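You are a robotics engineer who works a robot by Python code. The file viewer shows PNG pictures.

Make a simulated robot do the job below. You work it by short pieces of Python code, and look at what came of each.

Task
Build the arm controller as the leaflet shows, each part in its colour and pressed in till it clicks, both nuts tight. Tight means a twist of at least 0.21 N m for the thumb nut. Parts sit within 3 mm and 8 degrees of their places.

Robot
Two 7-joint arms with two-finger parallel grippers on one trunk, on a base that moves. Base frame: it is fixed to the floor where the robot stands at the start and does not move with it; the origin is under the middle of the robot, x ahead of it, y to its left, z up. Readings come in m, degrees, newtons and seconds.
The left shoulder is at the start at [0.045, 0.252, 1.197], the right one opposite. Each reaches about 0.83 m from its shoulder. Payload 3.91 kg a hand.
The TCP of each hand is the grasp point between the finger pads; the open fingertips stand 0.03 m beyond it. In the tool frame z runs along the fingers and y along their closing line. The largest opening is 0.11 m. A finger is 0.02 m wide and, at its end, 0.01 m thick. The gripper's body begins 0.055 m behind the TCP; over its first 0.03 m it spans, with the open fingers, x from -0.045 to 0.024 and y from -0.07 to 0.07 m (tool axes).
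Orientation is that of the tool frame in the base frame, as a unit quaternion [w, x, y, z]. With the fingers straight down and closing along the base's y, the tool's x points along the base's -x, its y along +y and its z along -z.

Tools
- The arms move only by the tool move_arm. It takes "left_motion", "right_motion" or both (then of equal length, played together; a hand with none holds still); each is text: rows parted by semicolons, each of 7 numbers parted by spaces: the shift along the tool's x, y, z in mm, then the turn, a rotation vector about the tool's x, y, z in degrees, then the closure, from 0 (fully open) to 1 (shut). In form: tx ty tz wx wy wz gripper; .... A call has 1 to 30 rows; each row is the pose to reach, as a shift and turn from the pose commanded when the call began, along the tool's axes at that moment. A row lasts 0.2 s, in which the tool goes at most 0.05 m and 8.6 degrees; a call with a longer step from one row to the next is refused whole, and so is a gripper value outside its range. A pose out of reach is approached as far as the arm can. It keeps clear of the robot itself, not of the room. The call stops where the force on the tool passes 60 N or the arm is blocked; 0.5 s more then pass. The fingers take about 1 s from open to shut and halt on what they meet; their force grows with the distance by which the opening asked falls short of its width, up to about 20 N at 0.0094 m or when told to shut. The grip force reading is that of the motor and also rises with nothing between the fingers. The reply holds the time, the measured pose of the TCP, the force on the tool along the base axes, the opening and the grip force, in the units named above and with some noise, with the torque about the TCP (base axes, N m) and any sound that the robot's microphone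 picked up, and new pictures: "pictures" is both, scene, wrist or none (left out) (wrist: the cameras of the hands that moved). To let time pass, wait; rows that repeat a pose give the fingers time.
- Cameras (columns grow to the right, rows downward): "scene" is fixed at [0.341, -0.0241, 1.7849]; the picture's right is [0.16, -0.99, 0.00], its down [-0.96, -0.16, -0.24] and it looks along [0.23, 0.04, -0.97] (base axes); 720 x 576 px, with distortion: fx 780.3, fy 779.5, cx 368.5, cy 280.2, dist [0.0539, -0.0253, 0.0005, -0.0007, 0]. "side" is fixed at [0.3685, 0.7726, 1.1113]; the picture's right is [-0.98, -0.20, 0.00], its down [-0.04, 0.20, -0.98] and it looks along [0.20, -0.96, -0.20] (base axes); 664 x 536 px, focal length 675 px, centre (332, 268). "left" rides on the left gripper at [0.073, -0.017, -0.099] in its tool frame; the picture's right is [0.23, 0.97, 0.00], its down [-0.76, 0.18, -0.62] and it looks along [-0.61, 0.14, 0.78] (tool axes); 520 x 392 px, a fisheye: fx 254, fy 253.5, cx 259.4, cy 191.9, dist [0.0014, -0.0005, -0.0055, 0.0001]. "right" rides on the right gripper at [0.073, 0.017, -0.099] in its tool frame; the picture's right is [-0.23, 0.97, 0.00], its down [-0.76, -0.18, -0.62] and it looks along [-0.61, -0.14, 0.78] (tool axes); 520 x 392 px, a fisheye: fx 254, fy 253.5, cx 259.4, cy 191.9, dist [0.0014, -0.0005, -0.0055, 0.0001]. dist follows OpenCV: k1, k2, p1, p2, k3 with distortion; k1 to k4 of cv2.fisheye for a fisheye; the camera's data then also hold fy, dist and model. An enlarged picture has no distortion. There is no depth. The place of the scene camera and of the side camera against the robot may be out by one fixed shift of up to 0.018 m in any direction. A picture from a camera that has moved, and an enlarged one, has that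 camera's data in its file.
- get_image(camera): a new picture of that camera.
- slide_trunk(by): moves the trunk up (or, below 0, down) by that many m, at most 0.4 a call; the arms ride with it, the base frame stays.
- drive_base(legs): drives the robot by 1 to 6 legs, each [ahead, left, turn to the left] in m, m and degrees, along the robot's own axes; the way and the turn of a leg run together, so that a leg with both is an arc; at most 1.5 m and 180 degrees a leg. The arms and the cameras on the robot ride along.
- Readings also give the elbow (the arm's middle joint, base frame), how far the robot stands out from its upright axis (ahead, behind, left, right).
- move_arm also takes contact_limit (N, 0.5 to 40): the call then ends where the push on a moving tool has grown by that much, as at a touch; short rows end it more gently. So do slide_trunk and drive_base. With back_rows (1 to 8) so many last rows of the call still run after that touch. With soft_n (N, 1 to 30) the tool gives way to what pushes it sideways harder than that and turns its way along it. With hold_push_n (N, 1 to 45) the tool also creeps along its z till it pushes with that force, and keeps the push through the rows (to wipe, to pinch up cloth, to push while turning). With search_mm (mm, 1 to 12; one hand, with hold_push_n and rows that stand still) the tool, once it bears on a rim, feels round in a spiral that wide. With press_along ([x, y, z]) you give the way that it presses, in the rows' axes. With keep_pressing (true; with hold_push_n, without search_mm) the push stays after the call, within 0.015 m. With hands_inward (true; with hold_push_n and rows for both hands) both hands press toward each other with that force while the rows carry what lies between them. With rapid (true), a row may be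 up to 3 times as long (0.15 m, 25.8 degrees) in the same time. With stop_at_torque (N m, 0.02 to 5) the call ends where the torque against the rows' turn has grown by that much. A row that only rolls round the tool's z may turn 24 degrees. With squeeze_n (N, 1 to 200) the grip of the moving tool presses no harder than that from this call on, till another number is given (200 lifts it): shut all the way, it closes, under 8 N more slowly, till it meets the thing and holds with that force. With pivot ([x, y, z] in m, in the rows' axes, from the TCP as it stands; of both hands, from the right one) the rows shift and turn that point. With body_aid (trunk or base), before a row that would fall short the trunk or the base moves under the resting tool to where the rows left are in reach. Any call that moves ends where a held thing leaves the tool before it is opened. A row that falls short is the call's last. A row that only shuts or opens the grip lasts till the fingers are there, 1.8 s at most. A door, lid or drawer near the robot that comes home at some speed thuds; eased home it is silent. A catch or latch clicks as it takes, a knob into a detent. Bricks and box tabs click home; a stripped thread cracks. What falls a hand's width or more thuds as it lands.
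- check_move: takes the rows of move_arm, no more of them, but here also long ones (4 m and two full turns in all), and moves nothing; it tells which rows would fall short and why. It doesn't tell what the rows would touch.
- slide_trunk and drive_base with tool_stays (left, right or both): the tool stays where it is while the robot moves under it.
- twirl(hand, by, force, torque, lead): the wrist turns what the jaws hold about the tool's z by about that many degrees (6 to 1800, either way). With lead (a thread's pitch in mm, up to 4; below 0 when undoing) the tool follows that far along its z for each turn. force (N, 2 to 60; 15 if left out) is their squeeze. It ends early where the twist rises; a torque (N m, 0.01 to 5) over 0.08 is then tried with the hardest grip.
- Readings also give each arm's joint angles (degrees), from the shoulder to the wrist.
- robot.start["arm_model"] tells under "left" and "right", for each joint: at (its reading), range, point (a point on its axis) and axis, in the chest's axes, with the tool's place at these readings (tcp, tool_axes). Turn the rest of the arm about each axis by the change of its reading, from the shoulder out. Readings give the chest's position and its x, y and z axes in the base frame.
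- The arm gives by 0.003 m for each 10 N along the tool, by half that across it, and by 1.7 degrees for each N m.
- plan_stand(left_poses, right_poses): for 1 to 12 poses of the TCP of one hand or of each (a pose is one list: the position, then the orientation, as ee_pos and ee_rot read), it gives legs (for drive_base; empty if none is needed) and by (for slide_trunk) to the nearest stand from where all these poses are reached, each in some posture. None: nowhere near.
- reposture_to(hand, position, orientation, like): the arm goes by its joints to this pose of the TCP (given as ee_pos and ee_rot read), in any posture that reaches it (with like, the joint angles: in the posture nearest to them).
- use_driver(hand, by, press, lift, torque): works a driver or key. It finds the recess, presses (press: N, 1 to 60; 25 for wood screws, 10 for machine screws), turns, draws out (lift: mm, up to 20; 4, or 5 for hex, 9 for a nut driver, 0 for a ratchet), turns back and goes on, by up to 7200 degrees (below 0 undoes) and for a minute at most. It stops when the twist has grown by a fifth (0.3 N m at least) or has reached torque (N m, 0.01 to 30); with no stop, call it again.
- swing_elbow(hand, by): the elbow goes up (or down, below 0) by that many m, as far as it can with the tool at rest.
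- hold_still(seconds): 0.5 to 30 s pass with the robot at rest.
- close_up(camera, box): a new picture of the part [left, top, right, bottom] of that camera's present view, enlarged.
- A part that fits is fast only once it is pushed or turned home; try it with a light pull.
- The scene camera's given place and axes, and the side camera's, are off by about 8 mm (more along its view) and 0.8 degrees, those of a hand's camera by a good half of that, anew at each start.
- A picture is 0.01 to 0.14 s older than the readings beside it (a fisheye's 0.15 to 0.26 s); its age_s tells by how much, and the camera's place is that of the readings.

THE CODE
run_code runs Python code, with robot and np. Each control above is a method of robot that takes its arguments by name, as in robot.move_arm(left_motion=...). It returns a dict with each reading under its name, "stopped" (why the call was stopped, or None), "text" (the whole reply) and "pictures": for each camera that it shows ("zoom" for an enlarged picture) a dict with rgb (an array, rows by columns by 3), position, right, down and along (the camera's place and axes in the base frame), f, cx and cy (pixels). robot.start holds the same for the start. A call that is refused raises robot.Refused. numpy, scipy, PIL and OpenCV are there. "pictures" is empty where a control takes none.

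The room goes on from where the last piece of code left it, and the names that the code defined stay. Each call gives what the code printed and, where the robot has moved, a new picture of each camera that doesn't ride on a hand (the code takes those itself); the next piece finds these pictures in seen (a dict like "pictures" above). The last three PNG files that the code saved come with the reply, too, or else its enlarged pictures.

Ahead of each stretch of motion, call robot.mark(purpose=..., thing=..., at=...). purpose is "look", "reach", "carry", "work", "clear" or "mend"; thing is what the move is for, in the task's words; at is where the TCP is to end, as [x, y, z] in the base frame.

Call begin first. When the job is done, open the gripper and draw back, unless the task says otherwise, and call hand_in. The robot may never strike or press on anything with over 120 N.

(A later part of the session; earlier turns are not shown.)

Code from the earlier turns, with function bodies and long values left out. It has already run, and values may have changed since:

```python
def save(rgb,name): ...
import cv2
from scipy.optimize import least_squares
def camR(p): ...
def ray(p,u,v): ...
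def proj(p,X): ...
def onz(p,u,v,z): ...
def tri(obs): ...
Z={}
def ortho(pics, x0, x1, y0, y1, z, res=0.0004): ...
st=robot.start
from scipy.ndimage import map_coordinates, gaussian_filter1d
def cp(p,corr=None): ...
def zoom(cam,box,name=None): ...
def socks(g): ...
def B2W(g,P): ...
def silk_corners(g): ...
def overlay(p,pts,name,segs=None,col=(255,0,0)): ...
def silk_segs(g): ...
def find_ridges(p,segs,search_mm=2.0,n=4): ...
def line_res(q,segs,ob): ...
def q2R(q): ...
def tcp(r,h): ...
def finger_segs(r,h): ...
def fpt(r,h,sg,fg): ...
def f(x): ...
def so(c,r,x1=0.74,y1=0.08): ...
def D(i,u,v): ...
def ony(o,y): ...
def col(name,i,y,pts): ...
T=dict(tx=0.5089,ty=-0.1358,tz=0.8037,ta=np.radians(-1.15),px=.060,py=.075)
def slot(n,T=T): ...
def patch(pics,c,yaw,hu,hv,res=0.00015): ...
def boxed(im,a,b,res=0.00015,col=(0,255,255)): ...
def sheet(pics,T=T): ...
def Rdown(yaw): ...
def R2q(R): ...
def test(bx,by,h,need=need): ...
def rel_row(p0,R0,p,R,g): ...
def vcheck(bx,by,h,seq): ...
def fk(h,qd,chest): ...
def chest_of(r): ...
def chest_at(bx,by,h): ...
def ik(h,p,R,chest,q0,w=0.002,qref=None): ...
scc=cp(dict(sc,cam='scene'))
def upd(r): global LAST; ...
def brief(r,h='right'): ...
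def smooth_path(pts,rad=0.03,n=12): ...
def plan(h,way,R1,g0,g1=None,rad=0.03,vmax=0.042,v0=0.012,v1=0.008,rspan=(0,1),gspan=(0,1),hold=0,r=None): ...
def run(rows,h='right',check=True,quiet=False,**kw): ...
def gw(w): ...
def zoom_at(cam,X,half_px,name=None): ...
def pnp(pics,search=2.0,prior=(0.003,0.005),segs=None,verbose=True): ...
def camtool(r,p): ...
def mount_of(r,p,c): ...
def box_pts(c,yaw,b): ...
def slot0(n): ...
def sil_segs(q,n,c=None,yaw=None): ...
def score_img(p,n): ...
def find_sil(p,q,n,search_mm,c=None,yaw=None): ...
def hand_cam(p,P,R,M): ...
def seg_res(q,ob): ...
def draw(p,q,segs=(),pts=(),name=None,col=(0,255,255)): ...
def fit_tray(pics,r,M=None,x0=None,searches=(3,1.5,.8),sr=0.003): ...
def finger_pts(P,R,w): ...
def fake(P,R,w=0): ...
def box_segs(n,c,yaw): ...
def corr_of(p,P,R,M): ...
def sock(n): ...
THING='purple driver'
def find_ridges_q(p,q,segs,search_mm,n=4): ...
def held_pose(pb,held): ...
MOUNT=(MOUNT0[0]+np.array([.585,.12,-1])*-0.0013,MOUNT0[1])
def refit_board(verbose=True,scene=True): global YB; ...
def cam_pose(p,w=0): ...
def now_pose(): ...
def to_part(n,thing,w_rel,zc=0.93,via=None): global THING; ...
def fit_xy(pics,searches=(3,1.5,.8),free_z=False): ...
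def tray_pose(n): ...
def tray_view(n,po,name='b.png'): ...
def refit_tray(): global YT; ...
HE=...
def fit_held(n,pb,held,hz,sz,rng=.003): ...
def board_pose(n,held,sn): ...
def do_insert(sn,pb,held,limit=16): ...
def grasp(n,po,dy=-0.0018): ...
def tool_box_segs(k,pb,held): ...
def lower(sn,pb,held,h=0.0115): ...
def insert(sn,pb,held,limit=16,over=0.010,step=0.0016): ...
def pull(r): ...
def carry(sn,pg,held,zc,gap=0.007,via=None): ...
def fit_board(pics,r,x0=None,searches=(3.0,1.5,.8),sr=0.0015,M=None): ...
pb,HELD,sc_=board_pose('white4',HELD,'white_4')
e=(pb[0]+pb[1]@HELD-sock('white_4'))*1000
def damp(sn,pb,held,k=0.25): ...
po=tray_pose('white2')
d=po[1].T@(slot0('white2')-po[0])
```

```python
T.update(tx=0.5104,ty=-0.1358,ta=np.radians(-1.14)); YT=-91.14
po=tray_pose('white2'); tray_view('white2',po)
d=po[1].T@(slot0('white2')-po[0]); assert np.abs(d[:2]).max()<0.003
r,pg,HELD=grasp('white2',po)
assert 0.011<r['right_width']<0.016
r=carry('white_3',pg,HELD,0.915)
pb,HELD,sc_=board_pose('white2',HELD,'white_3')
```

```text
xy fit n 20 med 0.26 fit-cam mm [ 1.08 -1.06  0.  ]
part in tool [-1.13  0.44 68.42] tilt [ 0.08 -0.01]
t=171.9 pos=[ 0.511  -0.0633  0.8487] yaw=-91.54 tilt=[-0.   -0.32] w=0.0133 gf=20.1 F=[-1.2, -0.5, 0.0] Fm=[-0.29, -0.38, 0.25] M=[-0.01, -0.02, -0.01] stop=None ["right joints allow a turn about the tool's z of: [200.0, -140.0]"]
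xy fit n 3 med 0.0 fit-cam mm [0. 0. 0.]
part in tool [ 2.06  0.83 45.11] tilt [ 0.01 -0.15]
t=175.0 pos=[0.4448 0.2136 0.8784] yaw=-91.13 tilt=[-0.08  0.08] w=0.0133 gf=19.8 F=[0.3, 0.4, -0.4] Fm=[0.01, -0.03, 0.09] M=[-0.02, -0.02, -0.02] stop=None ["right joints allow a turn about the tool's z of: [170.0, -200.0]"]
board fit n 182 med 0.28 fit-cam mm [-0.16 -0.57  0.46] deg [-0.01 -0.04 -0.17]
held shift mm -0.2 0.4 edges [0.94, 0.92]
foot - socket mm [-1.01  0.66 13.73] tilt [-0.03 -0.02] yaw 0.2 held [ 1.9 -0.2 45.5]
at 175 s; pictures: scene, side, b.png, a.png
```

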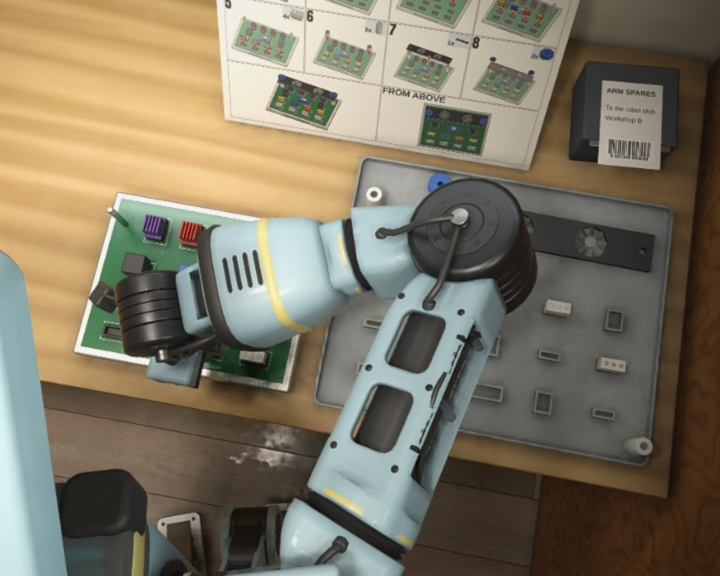

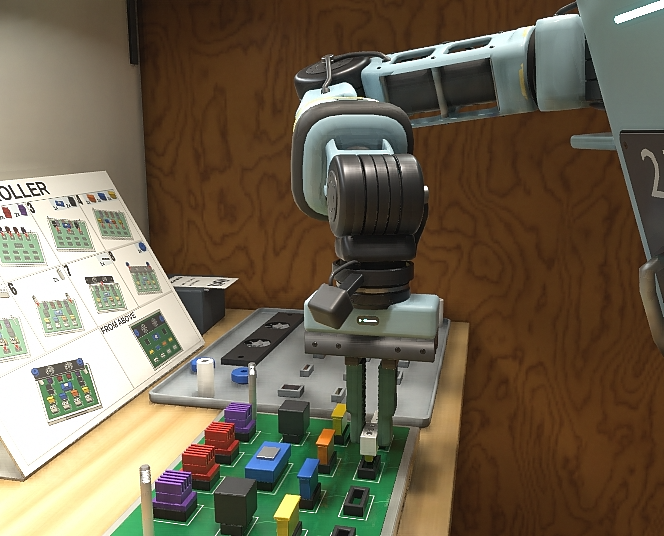

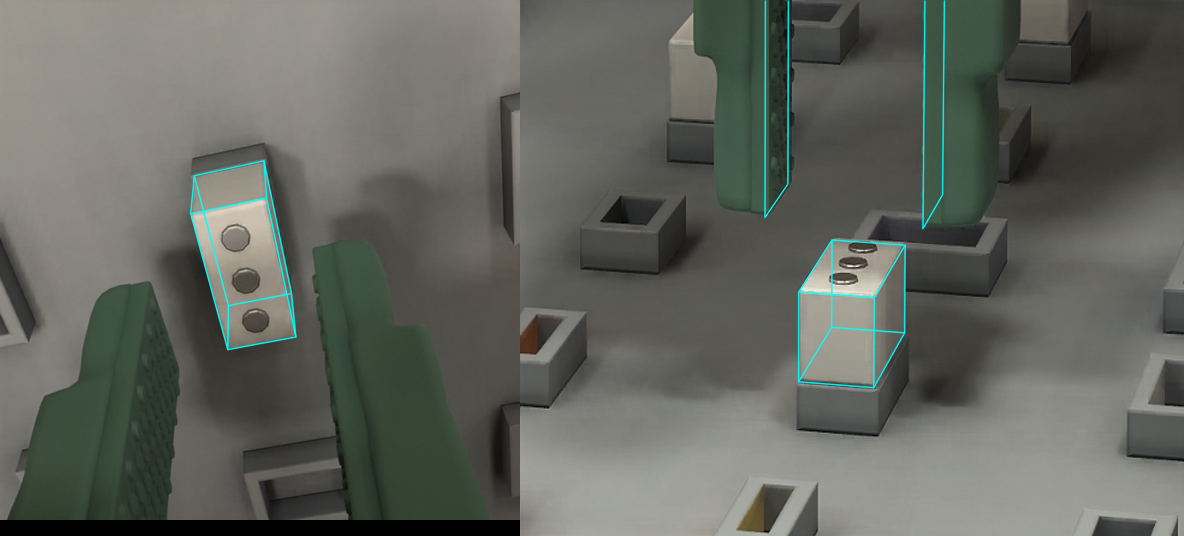

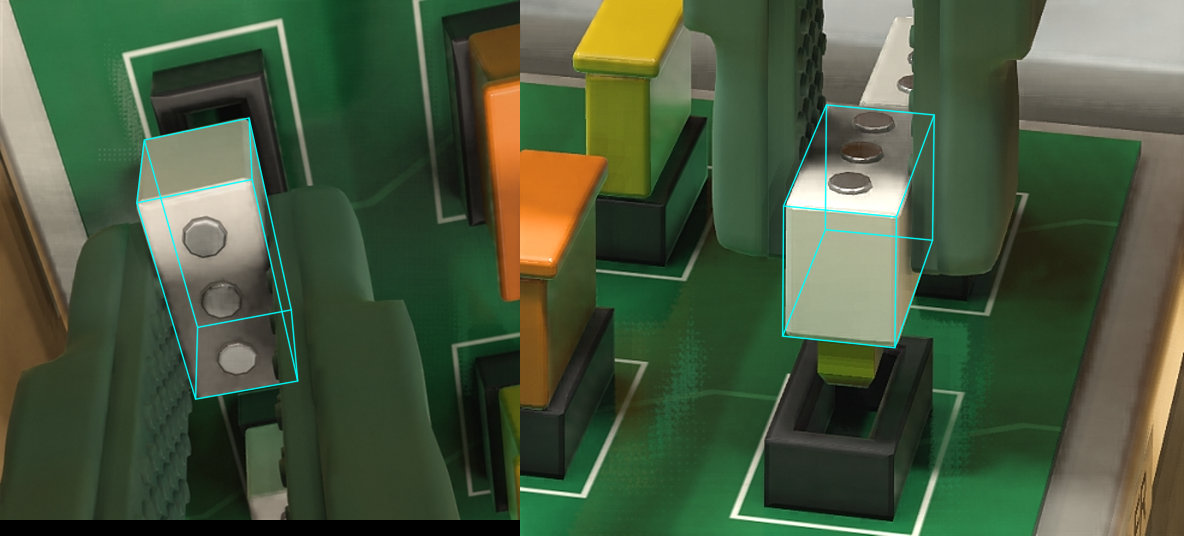

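```python
r,snap=do_insert('white_3',damp('white_3',pb,HELD,0.2),HELD,limit=16)
if snap:
    r=to_part('white1','white terminal',0.023,zc=0.912)
    po=tray_pose('white1'); tray_view('white1',po)
```

```text
SNAP above seat mm 0.63 F [0.5, 0.0, 0.1] M [-0.03, -0.03, -0.02] w 0.0132 stopped in row 12 (r ['heard: snap']
pull 2.0 F [-1.35, 2.32, -3.21] rose mm 0.0 []
board 0.5218 0.2438 -1.33 n 124 med 0.27
t=183.3 pos=[ 0.5633 -0.2142  0.8753] yaw=-91.46 tilt=[ 0.16 -0.16] w=0.0268 gf=0.0 F=[-0.5, 0.3, 0.9] Fm=[0.12, -0.13, -0.46] M=[0.04, -0.02, 0.0] stop=None ["right joints allow a turn about the tool's z of: [230.0, -100.0]"]
xy fit n 23 med 0.31 fit-cam mm [ 0.98 -1.97  0.  ]
part in tool [ 2.37  3.61 72.28] tilt [ 0.01 -0.12]
at 183 s; pictures: scene, side, c.png, b.png
```

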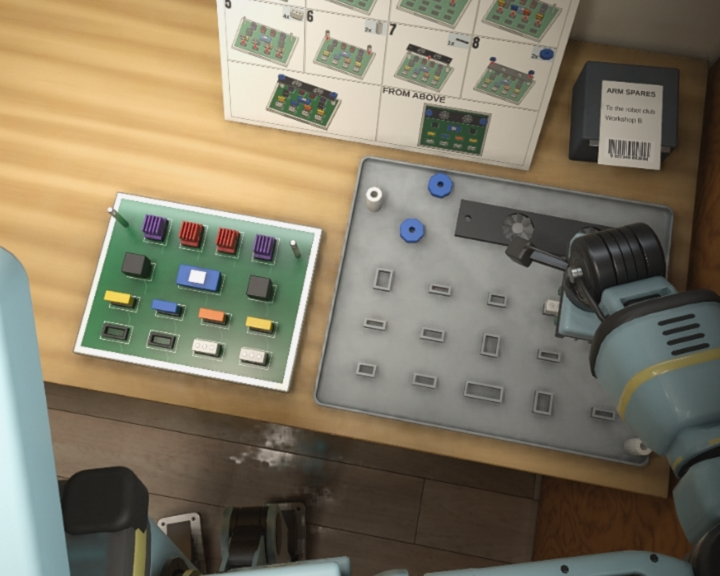

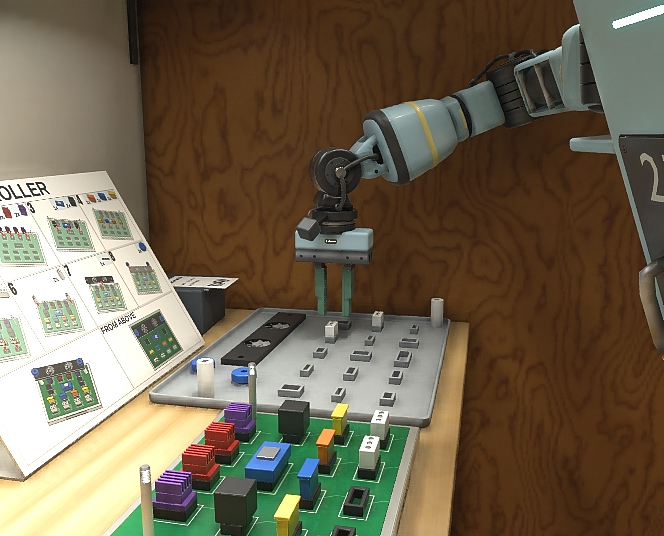

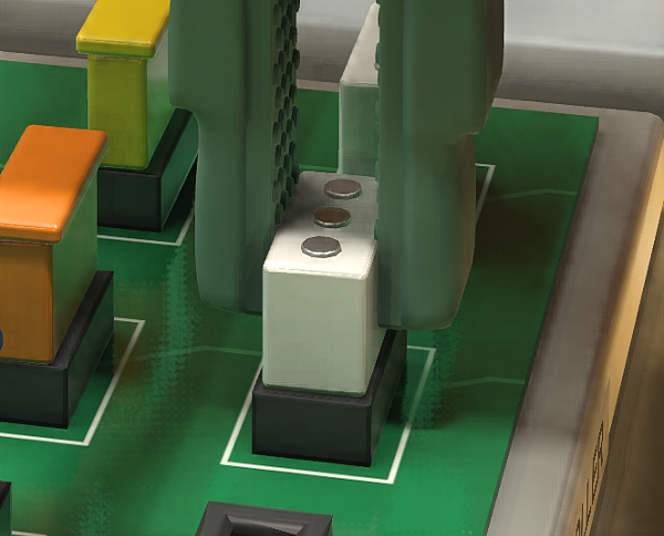

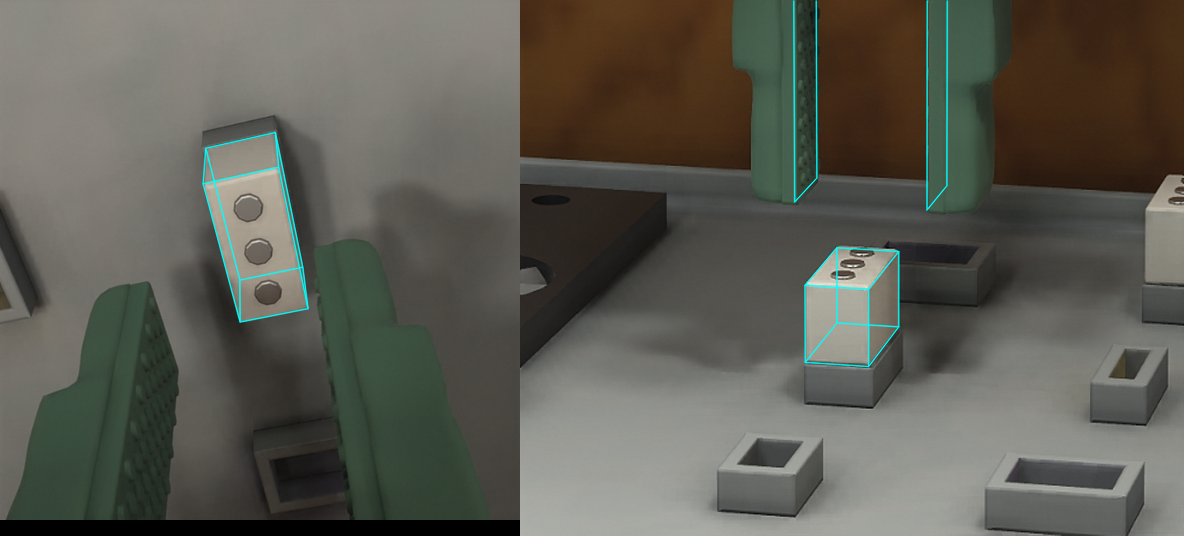

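```python
def damp_t(n,po,k=0.25):
    e=po[0]-slot0(n); e[2]=0; return (po[0]-k*e,po[1])
grasp.__defaults__=(0.0,)
r,pg,HELD=grasp('white1',damp_t('white1',po))
assert 0.011<r['right_width']<0.016
r=carry('white_2',pg,HELD,0.92)
pb,HELD,sc_=board_pose('white1',HELD,'white_2')
```

```text
t=185.0 pos=[ 0.5683 -0.2144  0.8463] yaw=-90.97 tilt=[ 0.08 -0.08] w=0.0131 gf=20.0 F=[-1.2, 0.1, 0.0] Fm=[-0.66, -0.25, 0.18] M=[0.03, 0.0, 0.01] stop=None ["right joints allow a turn about the tool's z of: [230.0, -100.0]"]
xy fit n 3 med 0.0 fit-cam mm [0. 0. 0.]
part in tool [ 0.14 -0.44 42.05] tilt [ 0.1  -0.12]
t=189.3 pos=[0.4493 0.2728 0.8778] yaw=-91.46 tilt=[-0.08  0.24] w=0.0131 gf=20.2 F=[0.4, 0.1, -0.9] Fm=[0.17, 0.02, -0.08] M=[0.0, -0.03, 0.01] stop=None ["right joints allow a turn about the tool's z of: [160.0, -200.0]"]
board fit n 164 med 0.28 fit-cam mm [ 0.34 -0.22  0.37] deg [-0.08 -0.   -0.01]
held shift mm 0.4 0.8 edges [0.94, 0.96]
foot - socket mm [ 1.64 -0.81 16.11] tilt [-0.1   0.14] yaw -0.14 held [ 0.5 -0.2 42.9]
at 189 s; pictures: scene, side, a.png
```

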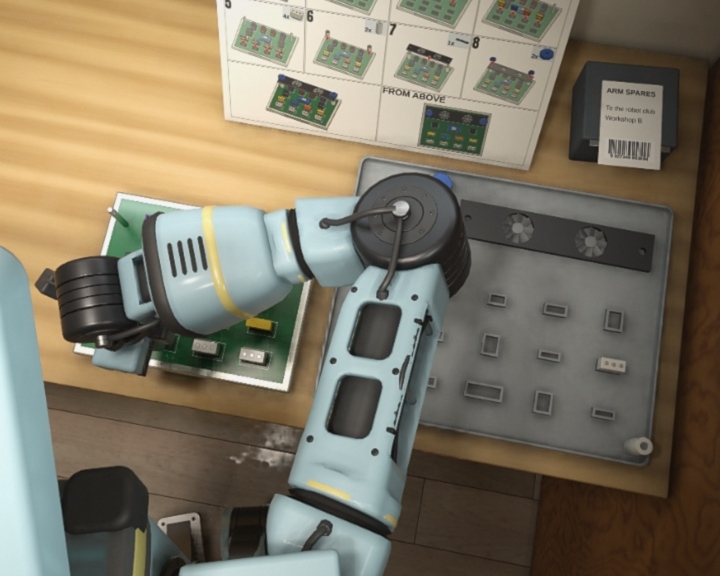

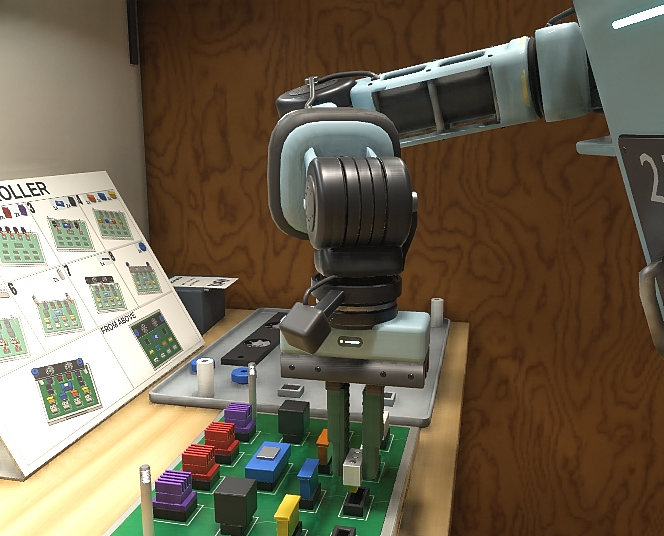

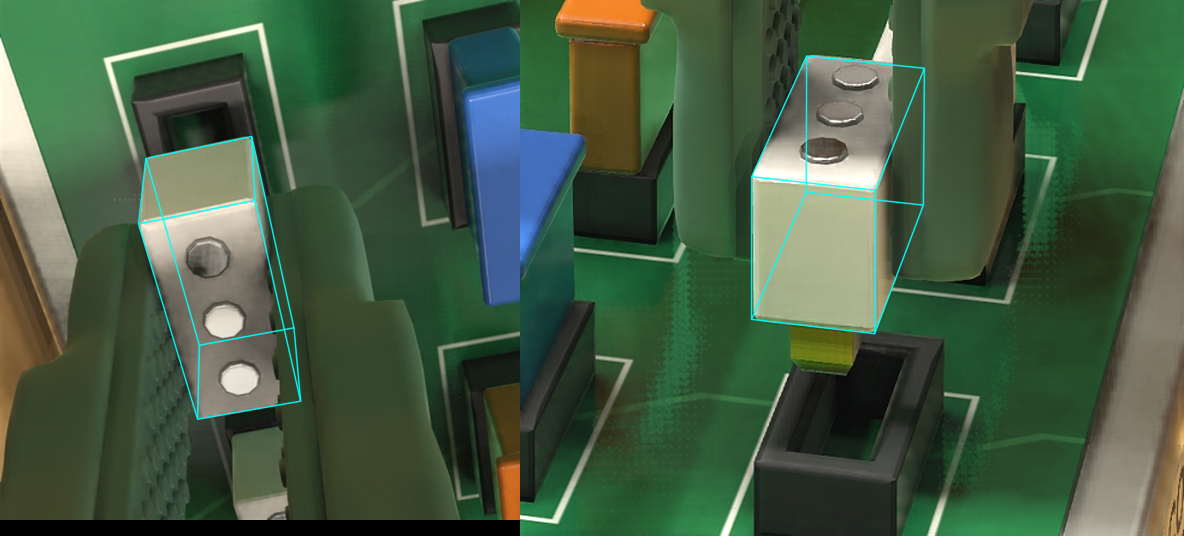

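```python
r,snap=do_insert('white_2',damp('white_2',pb,HELD,0.2),HELD,limit=16)
if snap:
    r=to_part('white3','white terminal',0.023,zc=0.912); print(r['right_elbow'],r['chest position'])
    po=tray_pose('white3'); tray_view('white3',po)
```

```text
SNAP above seat mm 0.31 F [-0.7, 0.0, 0.9] M [-0.04, -0.01, -0.04] w 0.0131 stopped in row 13 (r ['heard: snap']
pull 2.3 F [-0.22, 0.75, -6.15] rose mm 0.0 []
board 0.5218 0.2439 -1.32 n 109 med 0.34
t=198.1 pos=[ 0.5081 -0.2874  0.8753] yaw=-91.38 tilt=[ 0.16 -0.16] w=0.0271 gf=0.1 F=[0.8, 1.1, 0.8] Fm=[0.09, -0.08, 0.4] M=[0.0, 0.01, -0.01] stop=None ["right joints allow a turn about the tool's z of: [250.0, -90.0]"]
[0.2247, -0.3052, 1.1909] [0.1267, 0.2657, 1.1987]
xy fit n 19 med 0.28 fit-cam mm [ 0.55 -0.99  0.  ]
part in tool [ 1.69 -1.18 71.99] tilt [ 0.11 -0.23]
at 198 s; pictures: scene, side, c.png, b.png
```

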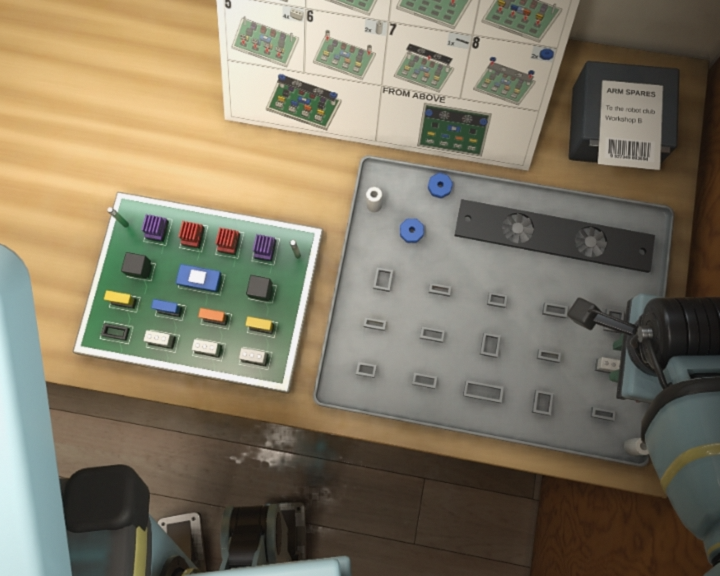

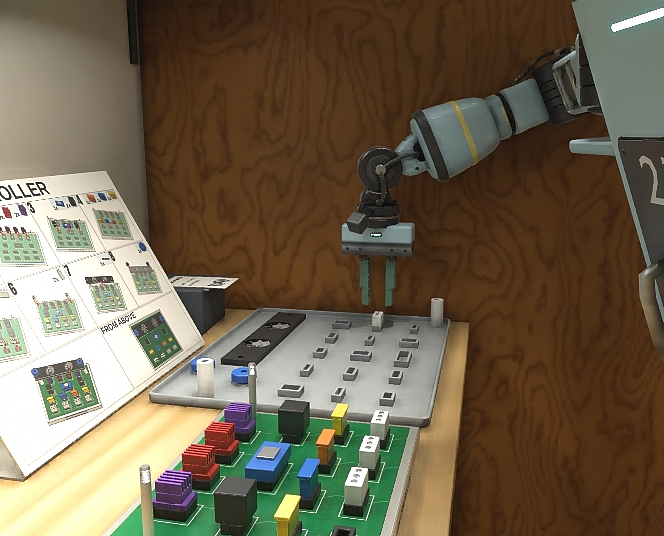

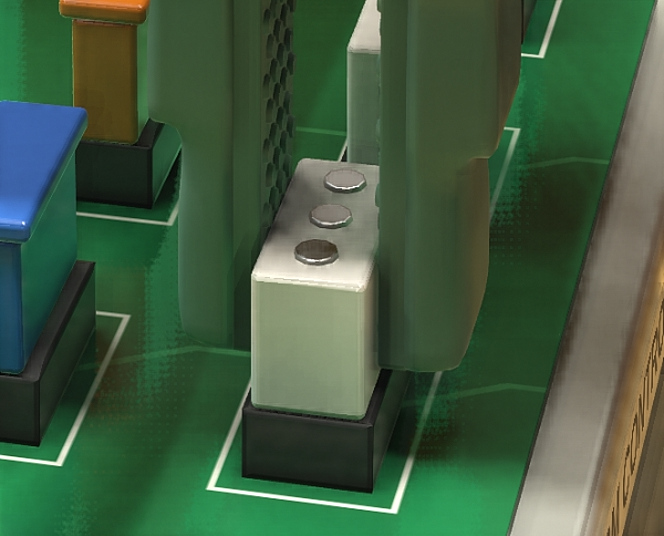

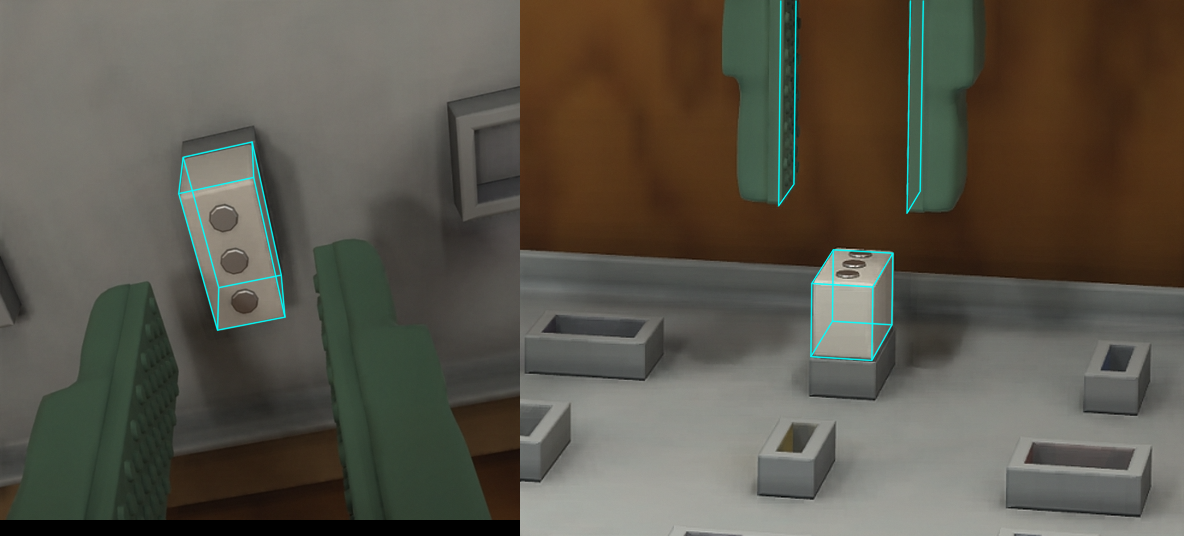

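```python
ws=cp(zoom('side',[150,150,340,310])); wc=cp(zoom('scene',[660,60,720,260])); wh=zoom('right',[340,150,500,280],'b.png'); whq=hand_cam(wh,*po,MOUNT)
def wall_img(q,y,x0,x1,z0,z1,res=0.001):
    xs=np.arange(x1,x0,-res); zs=np.arange(z1,z0,-res); X,Zz=np.meshgrid(xs,zs); P=np.stack([X.ravel(),np.full(X.size,y),Zz.ravel()],1)
    uv=proj(q,P).reshape(X.shape+(2,)).astype(np.float32); return cv2.remap(np.asarray(q['rgb']).astype(np.uint8),uv[...,0],uv[...,1],cv2.INTER_LINEAR)
def hp(im):
    g=np.log(im[...,0].astype(float)+5); return cv2.GaussianBlur(g,(0,0),1.5)-cv2.GaussianBlur(g,(0,0),8)
for y in np.arange(-0.372,-0.400,-0.002):
    a=hp(wall_img(ws,y,0.70,0.86,0.83,0.87)); b=hp(wall_img(wc,y,0.70,0.86,0.83,0.87))
    print(round(y,3),round(np.corrcoef(a.ravel(),b.ravel())[0,1],3),end=' | ')
save(np.vstack([wall_img(q,-0.384,0.55,0.95,0.78,0.95) for q in(ws,wc,whq)]),'a.png')
```

```text
-0.372 0.109 | -0.374 0.189 | -0.376 0.274 | -0.378 0.252 | -0.38 0.182 | -0.382 0.121 | -0.384 0.001 | -0.386 -0.068 | -0.388 0.03 | -0.39 0.214 | -0.392 0.343 | -0.394 0.222 | -0.396 0.021 | -0.398 -0.071 | -0.4 -0.071 |
at 198 s; pictures: b.png, a.png
```

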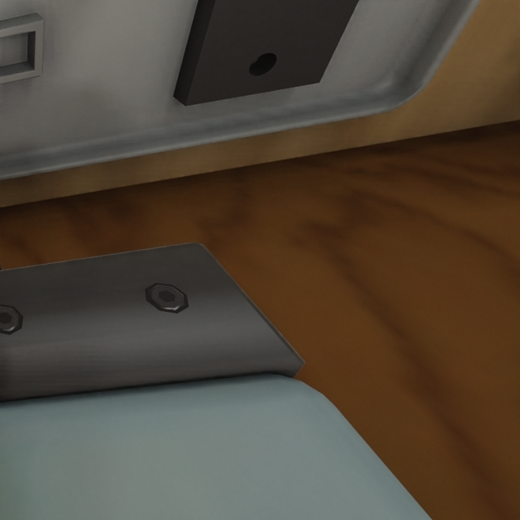

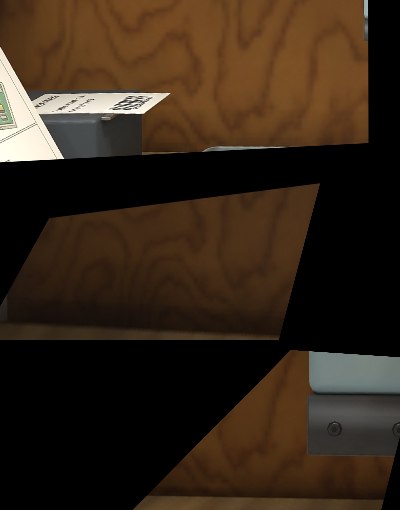

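```python
wc=cp(zoom('scene',[665,150,720,290]))
for y in np.arange(-0.374,-0.408,-0.002):
    a=hp(wall_img(ws,y,0.66,0.77,0.82,0.89)); b=hp(wall_img(wc,y,0.66,0.77,0.82,0.89)); c=hp(wall_img(whq,y,0.66,0.77,0.82,0.89))
    print(round(y,3),round(np.corrcoef(a.ravel(),b.ravel())[0,1],2),round(np.corrcoef(a[30:,50:].ravel(),c[30:,50:].ravel())[0,1],2),end=' | ')
save(cv2.resize(np.vstack([wall_img(q,-0.392,0.6,0.82,0.78,0.92) for q in(ws,wc,whq)]),None,fx=2,fy=2),'a.png')
```

```text
-0.374 0.09 0.34 | -0.376 0.03 0.4 | -0.378 0.06 0.47 | -0.38 0.18 0.57 | -0.382 0.18 0.71 | -0.384 0.23 0.85 | -0.386 0.51 0.95 | -0.388 0.9 0.98 | -0.39 0.91 0.94 | -0.392 0.59 0.85 | -0.394 0.36 0.73 | -0.396 0.25 0.59 | -0.398 0.06 0.46 | -0.4 -0.01 0.36 | -0.402 0.0 0.26 | -0.404 0.0 0.19 | -0.406 -0.01 0.12 |
at 198 s; pictures: a.png
```

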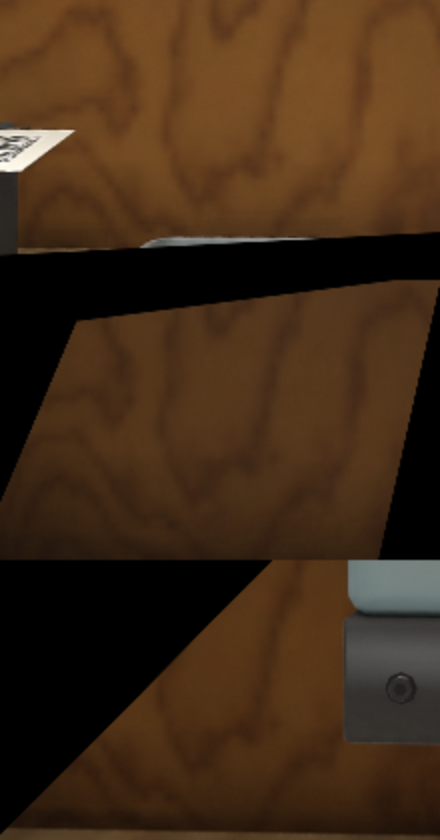

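```python
r,pg,HELD=grasp('white3',damp_t('white3',po))
assert 0.011<r['right_width']<0.016
r=carry('white_1',pg,HELD,0.92)
pb,HELD,sc_=board_pose('white3',HELD,'white_1')
```

```text
t=199.8 pos=[ 0.5062 -0.2866  0.8468] yaw=-90.97 tilt=[-0.   -0.16] w=0.0131 gf=20.1 F=[0.6, 0.4, 0.1] Fm=[-0.06, 0.09, -0.14] M=[0.0, 0.02, 0.02] stop=None ["right joints allow a turn about the tool's z of: [250.0, -90.0]"]
xy fit n 3 med 0.0 fit-cam mm [0. 0. 0.]
part in tool [-1.05  1.83 42.49] tilt [ 0.09 -0.14]
t=204.7 pos=[0.4512 0.3354 0.8824] yaw=-91.46 tilt=[-0.4   0.25] w=0.0131 gf=19.3 F=[-0.6, -0.1, 0.0] Fm=[0.07, 0.21, -0.21] M=[0.05, 0.0, -0.02] stop=None ["right joints allow a turn about the tool's z of: [160.0, -190.0]"]
board fit n 110 med 0.22 fit-cam mm [-0.66  0.32 -0.  ] deg [-0.01 -0.04 -0.17]
held shift mm 0.2 0.5 edges [0.69, 0.95]
foot - socket mm [ 2.78 -0.37 20.67] tilt [-0.31  0.16] yaw -0.27 held [-0.9 -0.2 43. ]
at 205 s; pictures: scene, side, a.png
```

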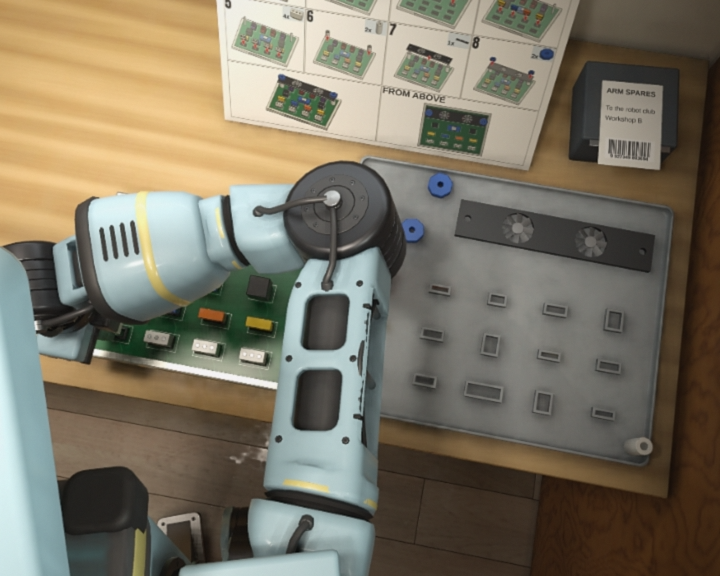

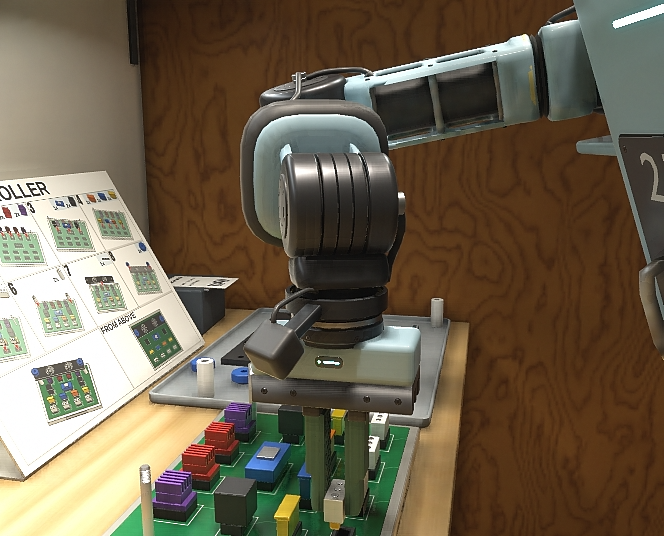

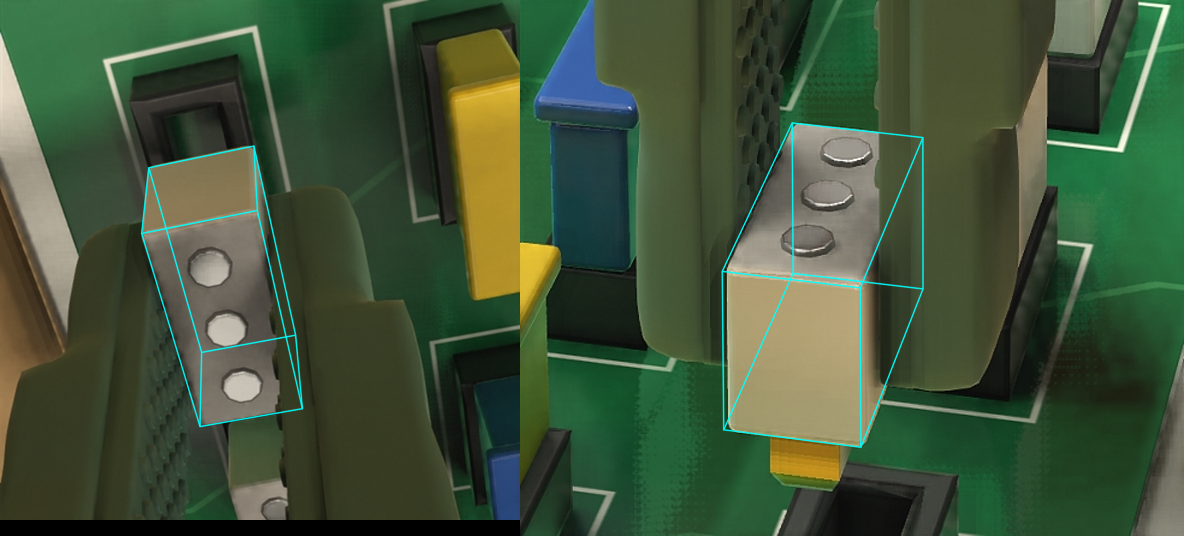

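```python
r,snap=do_insert('white_1',damp('white_1',pb,HELD,0.25),HELD+[0,-0.0002,0],limit=16)
Z['sp2s']=zoom('scene',[610,415,670,470],'a.png'); Z['sp2d']=zoom('side',[405,285,470,338]); Z['sp1d']=zoom('side',[170,345,245,405])
save(np.hstack([Z['sp2d']['rgb'],Z['sp1d']['rgb']]),'b.png')
```

```text
SNAP above seat mm 0.77 F [-3.3, -0.5, 0.5] M [-0.07, 0.12, 0.0] w 0.013 stopped in row 13 (r ['heard: snap']
pull 2.2 F [-2.38, 0.92, -4.24] rose mm 0.0 []
board 0.5219 0.2439 -1.35 n 109 med 0.27
at 209 s; pictures: scene, side, c.png, a.png, b.png
```

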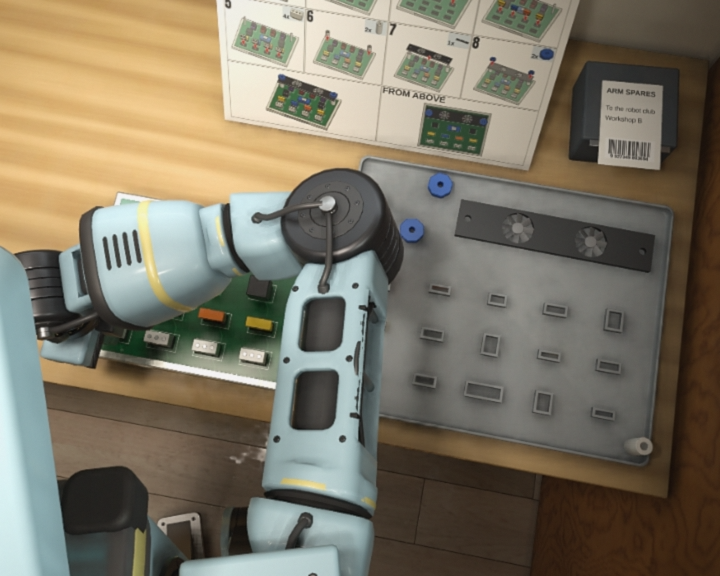

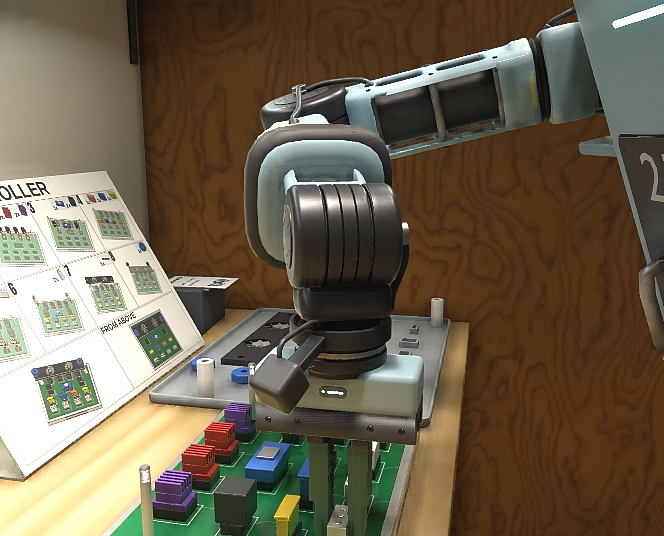

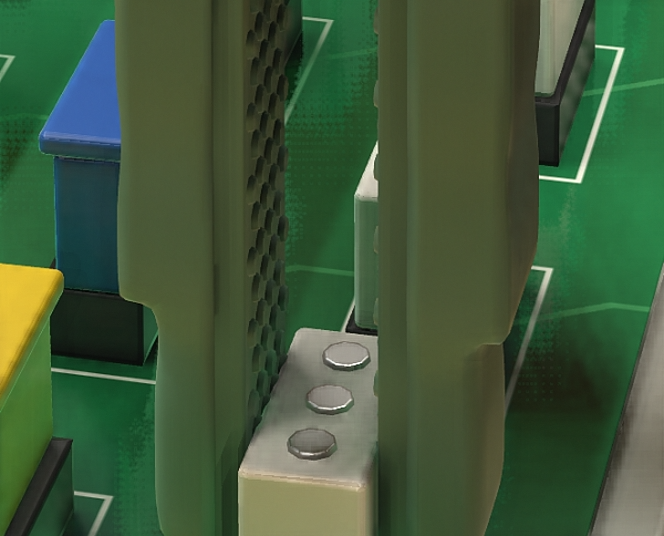

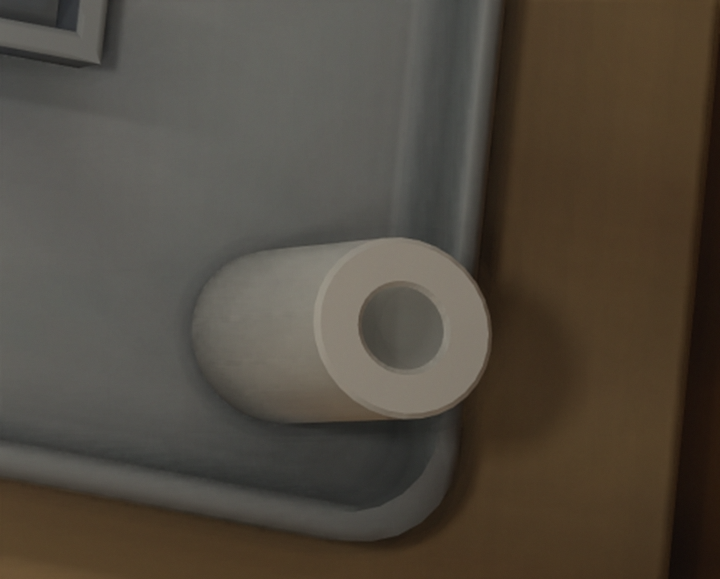

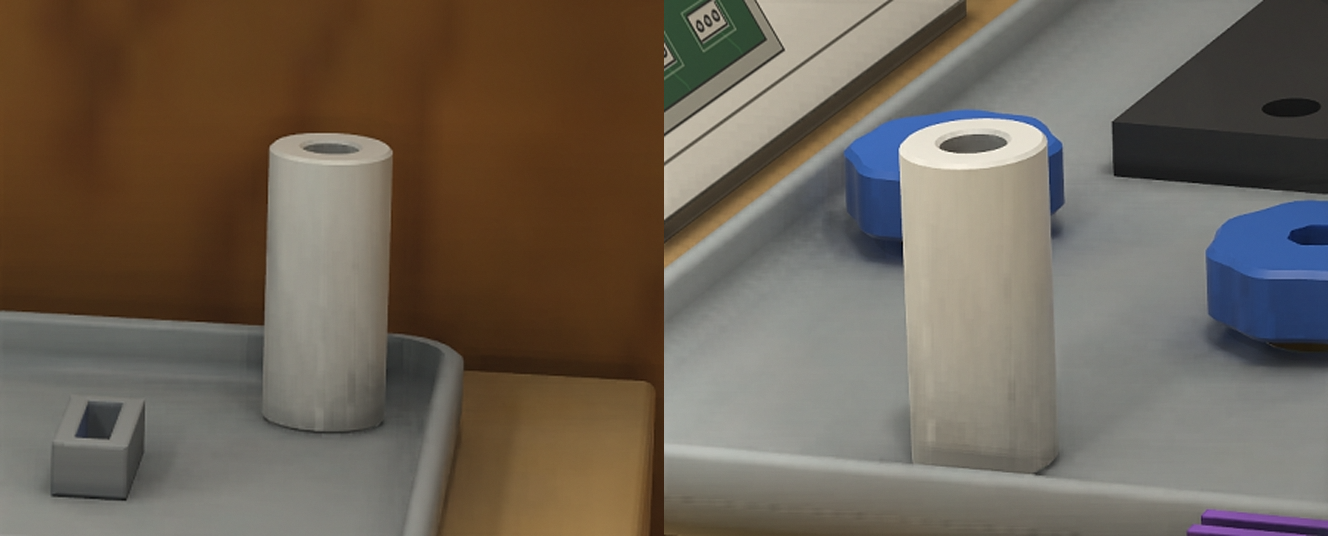

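```python
SP2,_e=tri([(cp(Z['sp2s']),402,328),(cp(Z['sp2d']),331,148)]); print('sp2',SP2,_e)
SP1=onz(cp(Z['sp1d']),309,143,0.8493); print('sp1',SP1, onz(scc,374,195,0.8493))
sdc=cp(dict(st['pictures']['side'],cam='side')); print('leaflet edge',ony((sdc,205,347),-0.158),ony((sdc,105,172),-0.158))
def goto(way,R1,w0,w1,rad,thing,at,release=True,rspan=(.3,.8),vmax=0.042):
    global THING
    if release:
        P,R=now_pose(); robot.mark(purpose='clear',thing=THING,at=[float(P[0]),float(P[1]),float(way[0][2])])
        run([f"0 0 0 0 0 0 {gw(w0):.4f}"],check=False,quiet=True)
    THING=thing; P,R=now_pose(); robot.mark(purpose='reach',thing=thing,at=[float(v) for v in at])
    way=[[P[0],P[1],way[0][2]]]+list(way[1:])
    return run(plan('right',way,R1,gw(w0),gw(w1),rad=rad,vmax=vmax,v0=0.01,v1=0.005,rspan=rspan,gspan=(.35,.7),hold=3,r=fake(P,R)))
SP1=np.array([*onz(scc,374,195,0.8493)[:2],0.8493])
r=goto([[0,0,0.93],[0.60,0.09+0.0,0.93],[SP1[0],SP1[1],0.925],[SP1[0],SP1[1],0.893]],Rdown(-91),0.023,0.036,[0.035,0.05,0.025],'spacer',[SP1[0],SP1[1],0.857])
hz=zoom('right',[195,80,335,220],'a.png'); sz=zoom_at('side',SP1,50,'b.png')
```

```text
sp2 [ 0.4134 -0.3245  0.8492] [0.0, 0.0]
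sp1 [0.6728 0.0417 0.8493] [0.672  0.0412 0.8493]
leaflet edge [ 0.7561 -0.158   0.7981] [ 0.9049 -0.158   1.0629]
t=213.0 pos=[0.6732 0.0385 0.8934] yaw=-90.81 tilt=[ 0.08 -0.41] w=0.0359 gf=0.0 F=[-0.6, -0.7, -0.3] Fm=[-0.18, 0.24, -0.24] M=[0.02, -0.01, 0.01] stop=None ["right joints allow a turn about the tool's z of: [210.0, -130.0]"]
at 213 s; pictures: scene, side, a.png, b.png
```

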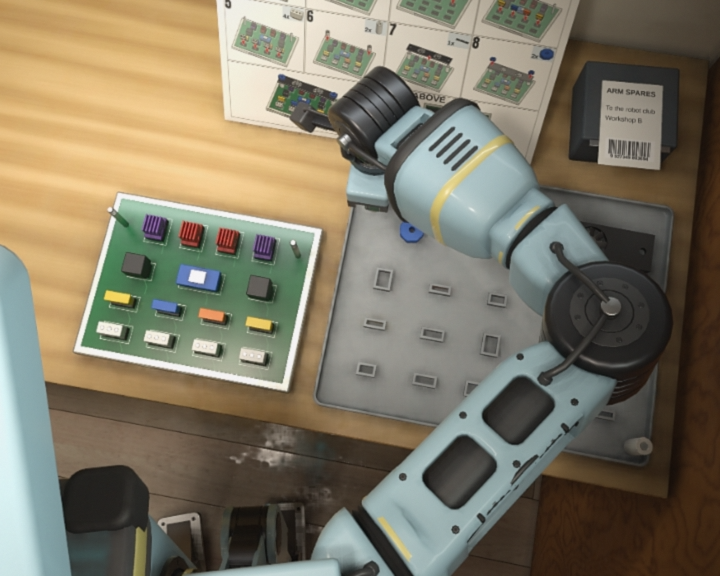

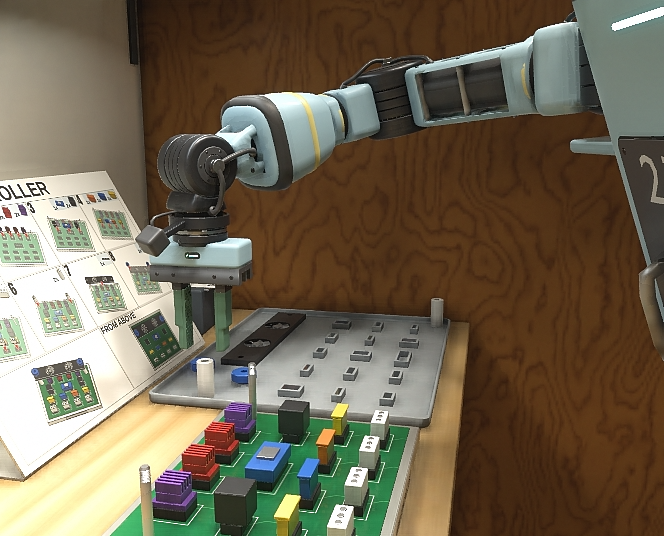

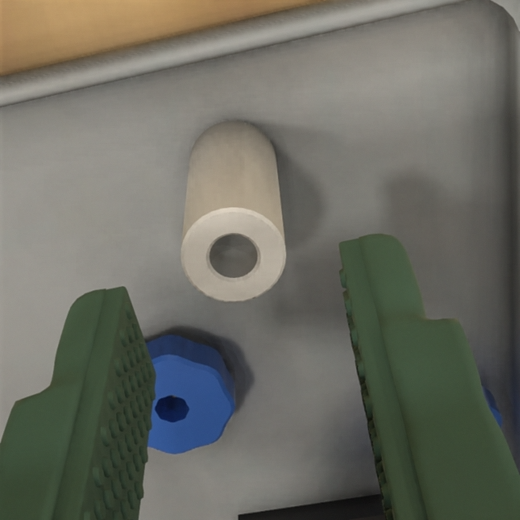

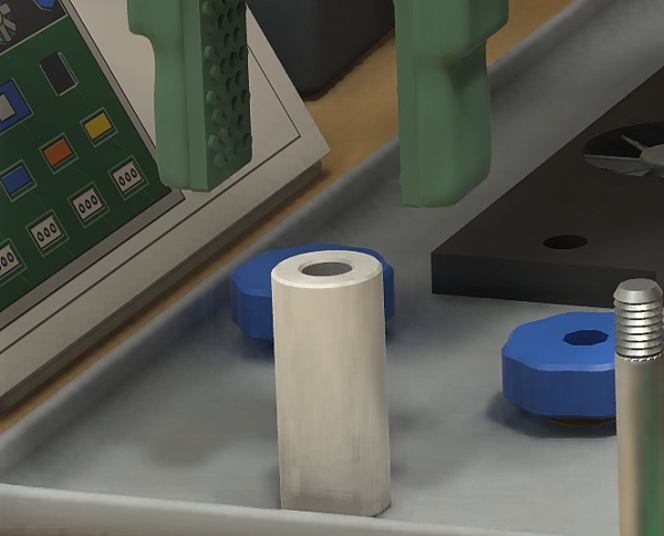

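```python
def circle_fit(p,q,c,rad,sign,searches=(.004,.0015,.0007),chan=None,N=None,arc=None):
    # sign +1: brighter outside. Circle lies level at c[2] (or with normal N)
    im=np.asarray(p['rgb']).astype(float); S=np.log(im.mean(2)+8) if chan is None else chan(im); c=np.array(c,float)
    e1=np.array([1.,0,0]); e2=np.array([0,1.,0])
    if N is not None: e1=e1-(e1@N)*N; e1/=np.linalg.norm(e1); e2=np.cross(N,e1)
    ths=np.linspace(0,2*np.pi,48,endpoint=False) if arc is None else np.radians(np.linspace(*arc,36))
    for sm in searches:
        pts=[]
        for th in ths:
            d=np.cos(th)*e1+np.sin(th)*e2; rr=np.arange(max(rad-sm,.0005),rad+sm,.00004); uv=proj(q,c+rr[:,None]*d)
            I=map_coordinates(S,[uv[:,1],uv[:,0]],order=1,mode='nearest'); g=gaussian_filter1d(I,4,order=1)*sign; j=np.argmax(g)
            if g[j]>0.004: pts.append(c+rr[j]*d)
        pts=np.array(pts); xy=np.stack([(pts-c)@e1,(pts-c)@e2],1)
        s=least_squares(lambda x:np.r_[(np.linalg.norm(xy-x[:2],axis=1)-x[2])/.0002,np.full(9,(x[2]-rad)/.001)],[0,0,rad],x_scale=.001,loss='cauchy')
        c=c+s.x[0]*e1+s.x[1]*e2
    print('circle n',len(pts),'r',round(s.x[2]*1000,2),'med',np.median(np.abs(s.fun[:len(pts)])).round(2),'c',c)
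    return c
def circ_segs(c,r,N=np.array([0,0,1.])):
    e1=np.array([1.,0,0]); e1=e1-(e1@N)*N; e1/=np.linalg.norm(e1); e2=np.cross(N,e1); th=np.linspace(0,2*np.pi,37); P=c+r*(np.cos(th)[:,None]*e1+np.sin(th)[:,None]*e2)
    return list(zip(P[:-1],P[1:]))
P,R=now_pose(); q=hand_cam(hz,P,R,MOUNT)
c=circle_fit(hz,q,onz(q,234,256,0.8493),.0048,1); print('vs scene',(c-SP1)*1000,'in tool',R.T@(c-P)*1000)
c_side=circle_fit(sz,cp(sz),onz(cp(sz),326,268,0.8493),.0048,1,searches=(.002,.001))
def grasp_at(c,po,ztip,w0,k=0.25,yaw=-91,down=0.010):
    e=po[0]-c; e[2]=0; P=po[0]-k*e; Rt=Rdown(yaw); des=np.array([c[0],c[1],ztip+0.03])+Rt@np.array([0,0.0002,0])
    rows=plan('right',[[des[0],des[1],P[2]-down],des],Rt,gw(w0),rad=0.005,vmax=0.015,v0=0.008,v1=0.004,rspan=(0,.5),r=fake(P,po[1]))
    return rows,rel_row(P,po[1],des,Rt,1.0)
rows,shut=grasp_at(c,(P,R),0.828,0.036)
r=run(rows+[shut]*2)
hz=zoom('right',[215,130,315,230],'a.png'); sz=zoom_at('side',SP1-[0,0,.015],50,'b.png')
```

```text
circle n 48 r 4.61 med 0.2 c [0.6731 0.0407 0.8493]
vs scene [ 1.0734 -0.5451  0.    ] in tool [ 1.8434 -1.262  46.2771]
circle n 48 r 4.21 med 0.57 c [0.6728 0.0419 0.8493]
t=214.9 pos=[0.6715 0.041  0.8585] yaw=-91.30 tilt=[-0.08  0.08] w=0.0183 gf=19.9 F=[0.7, 0.2, -0.3] Fm=[0.22, -0.2, 0.55] M=[-0.01, -0.01, -0.05] stop=None ["right joints allow a turn about the tool's z of: [210.0, -130.0]"]
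at 215 s; pictures: scene, side, a.png, b.png
```

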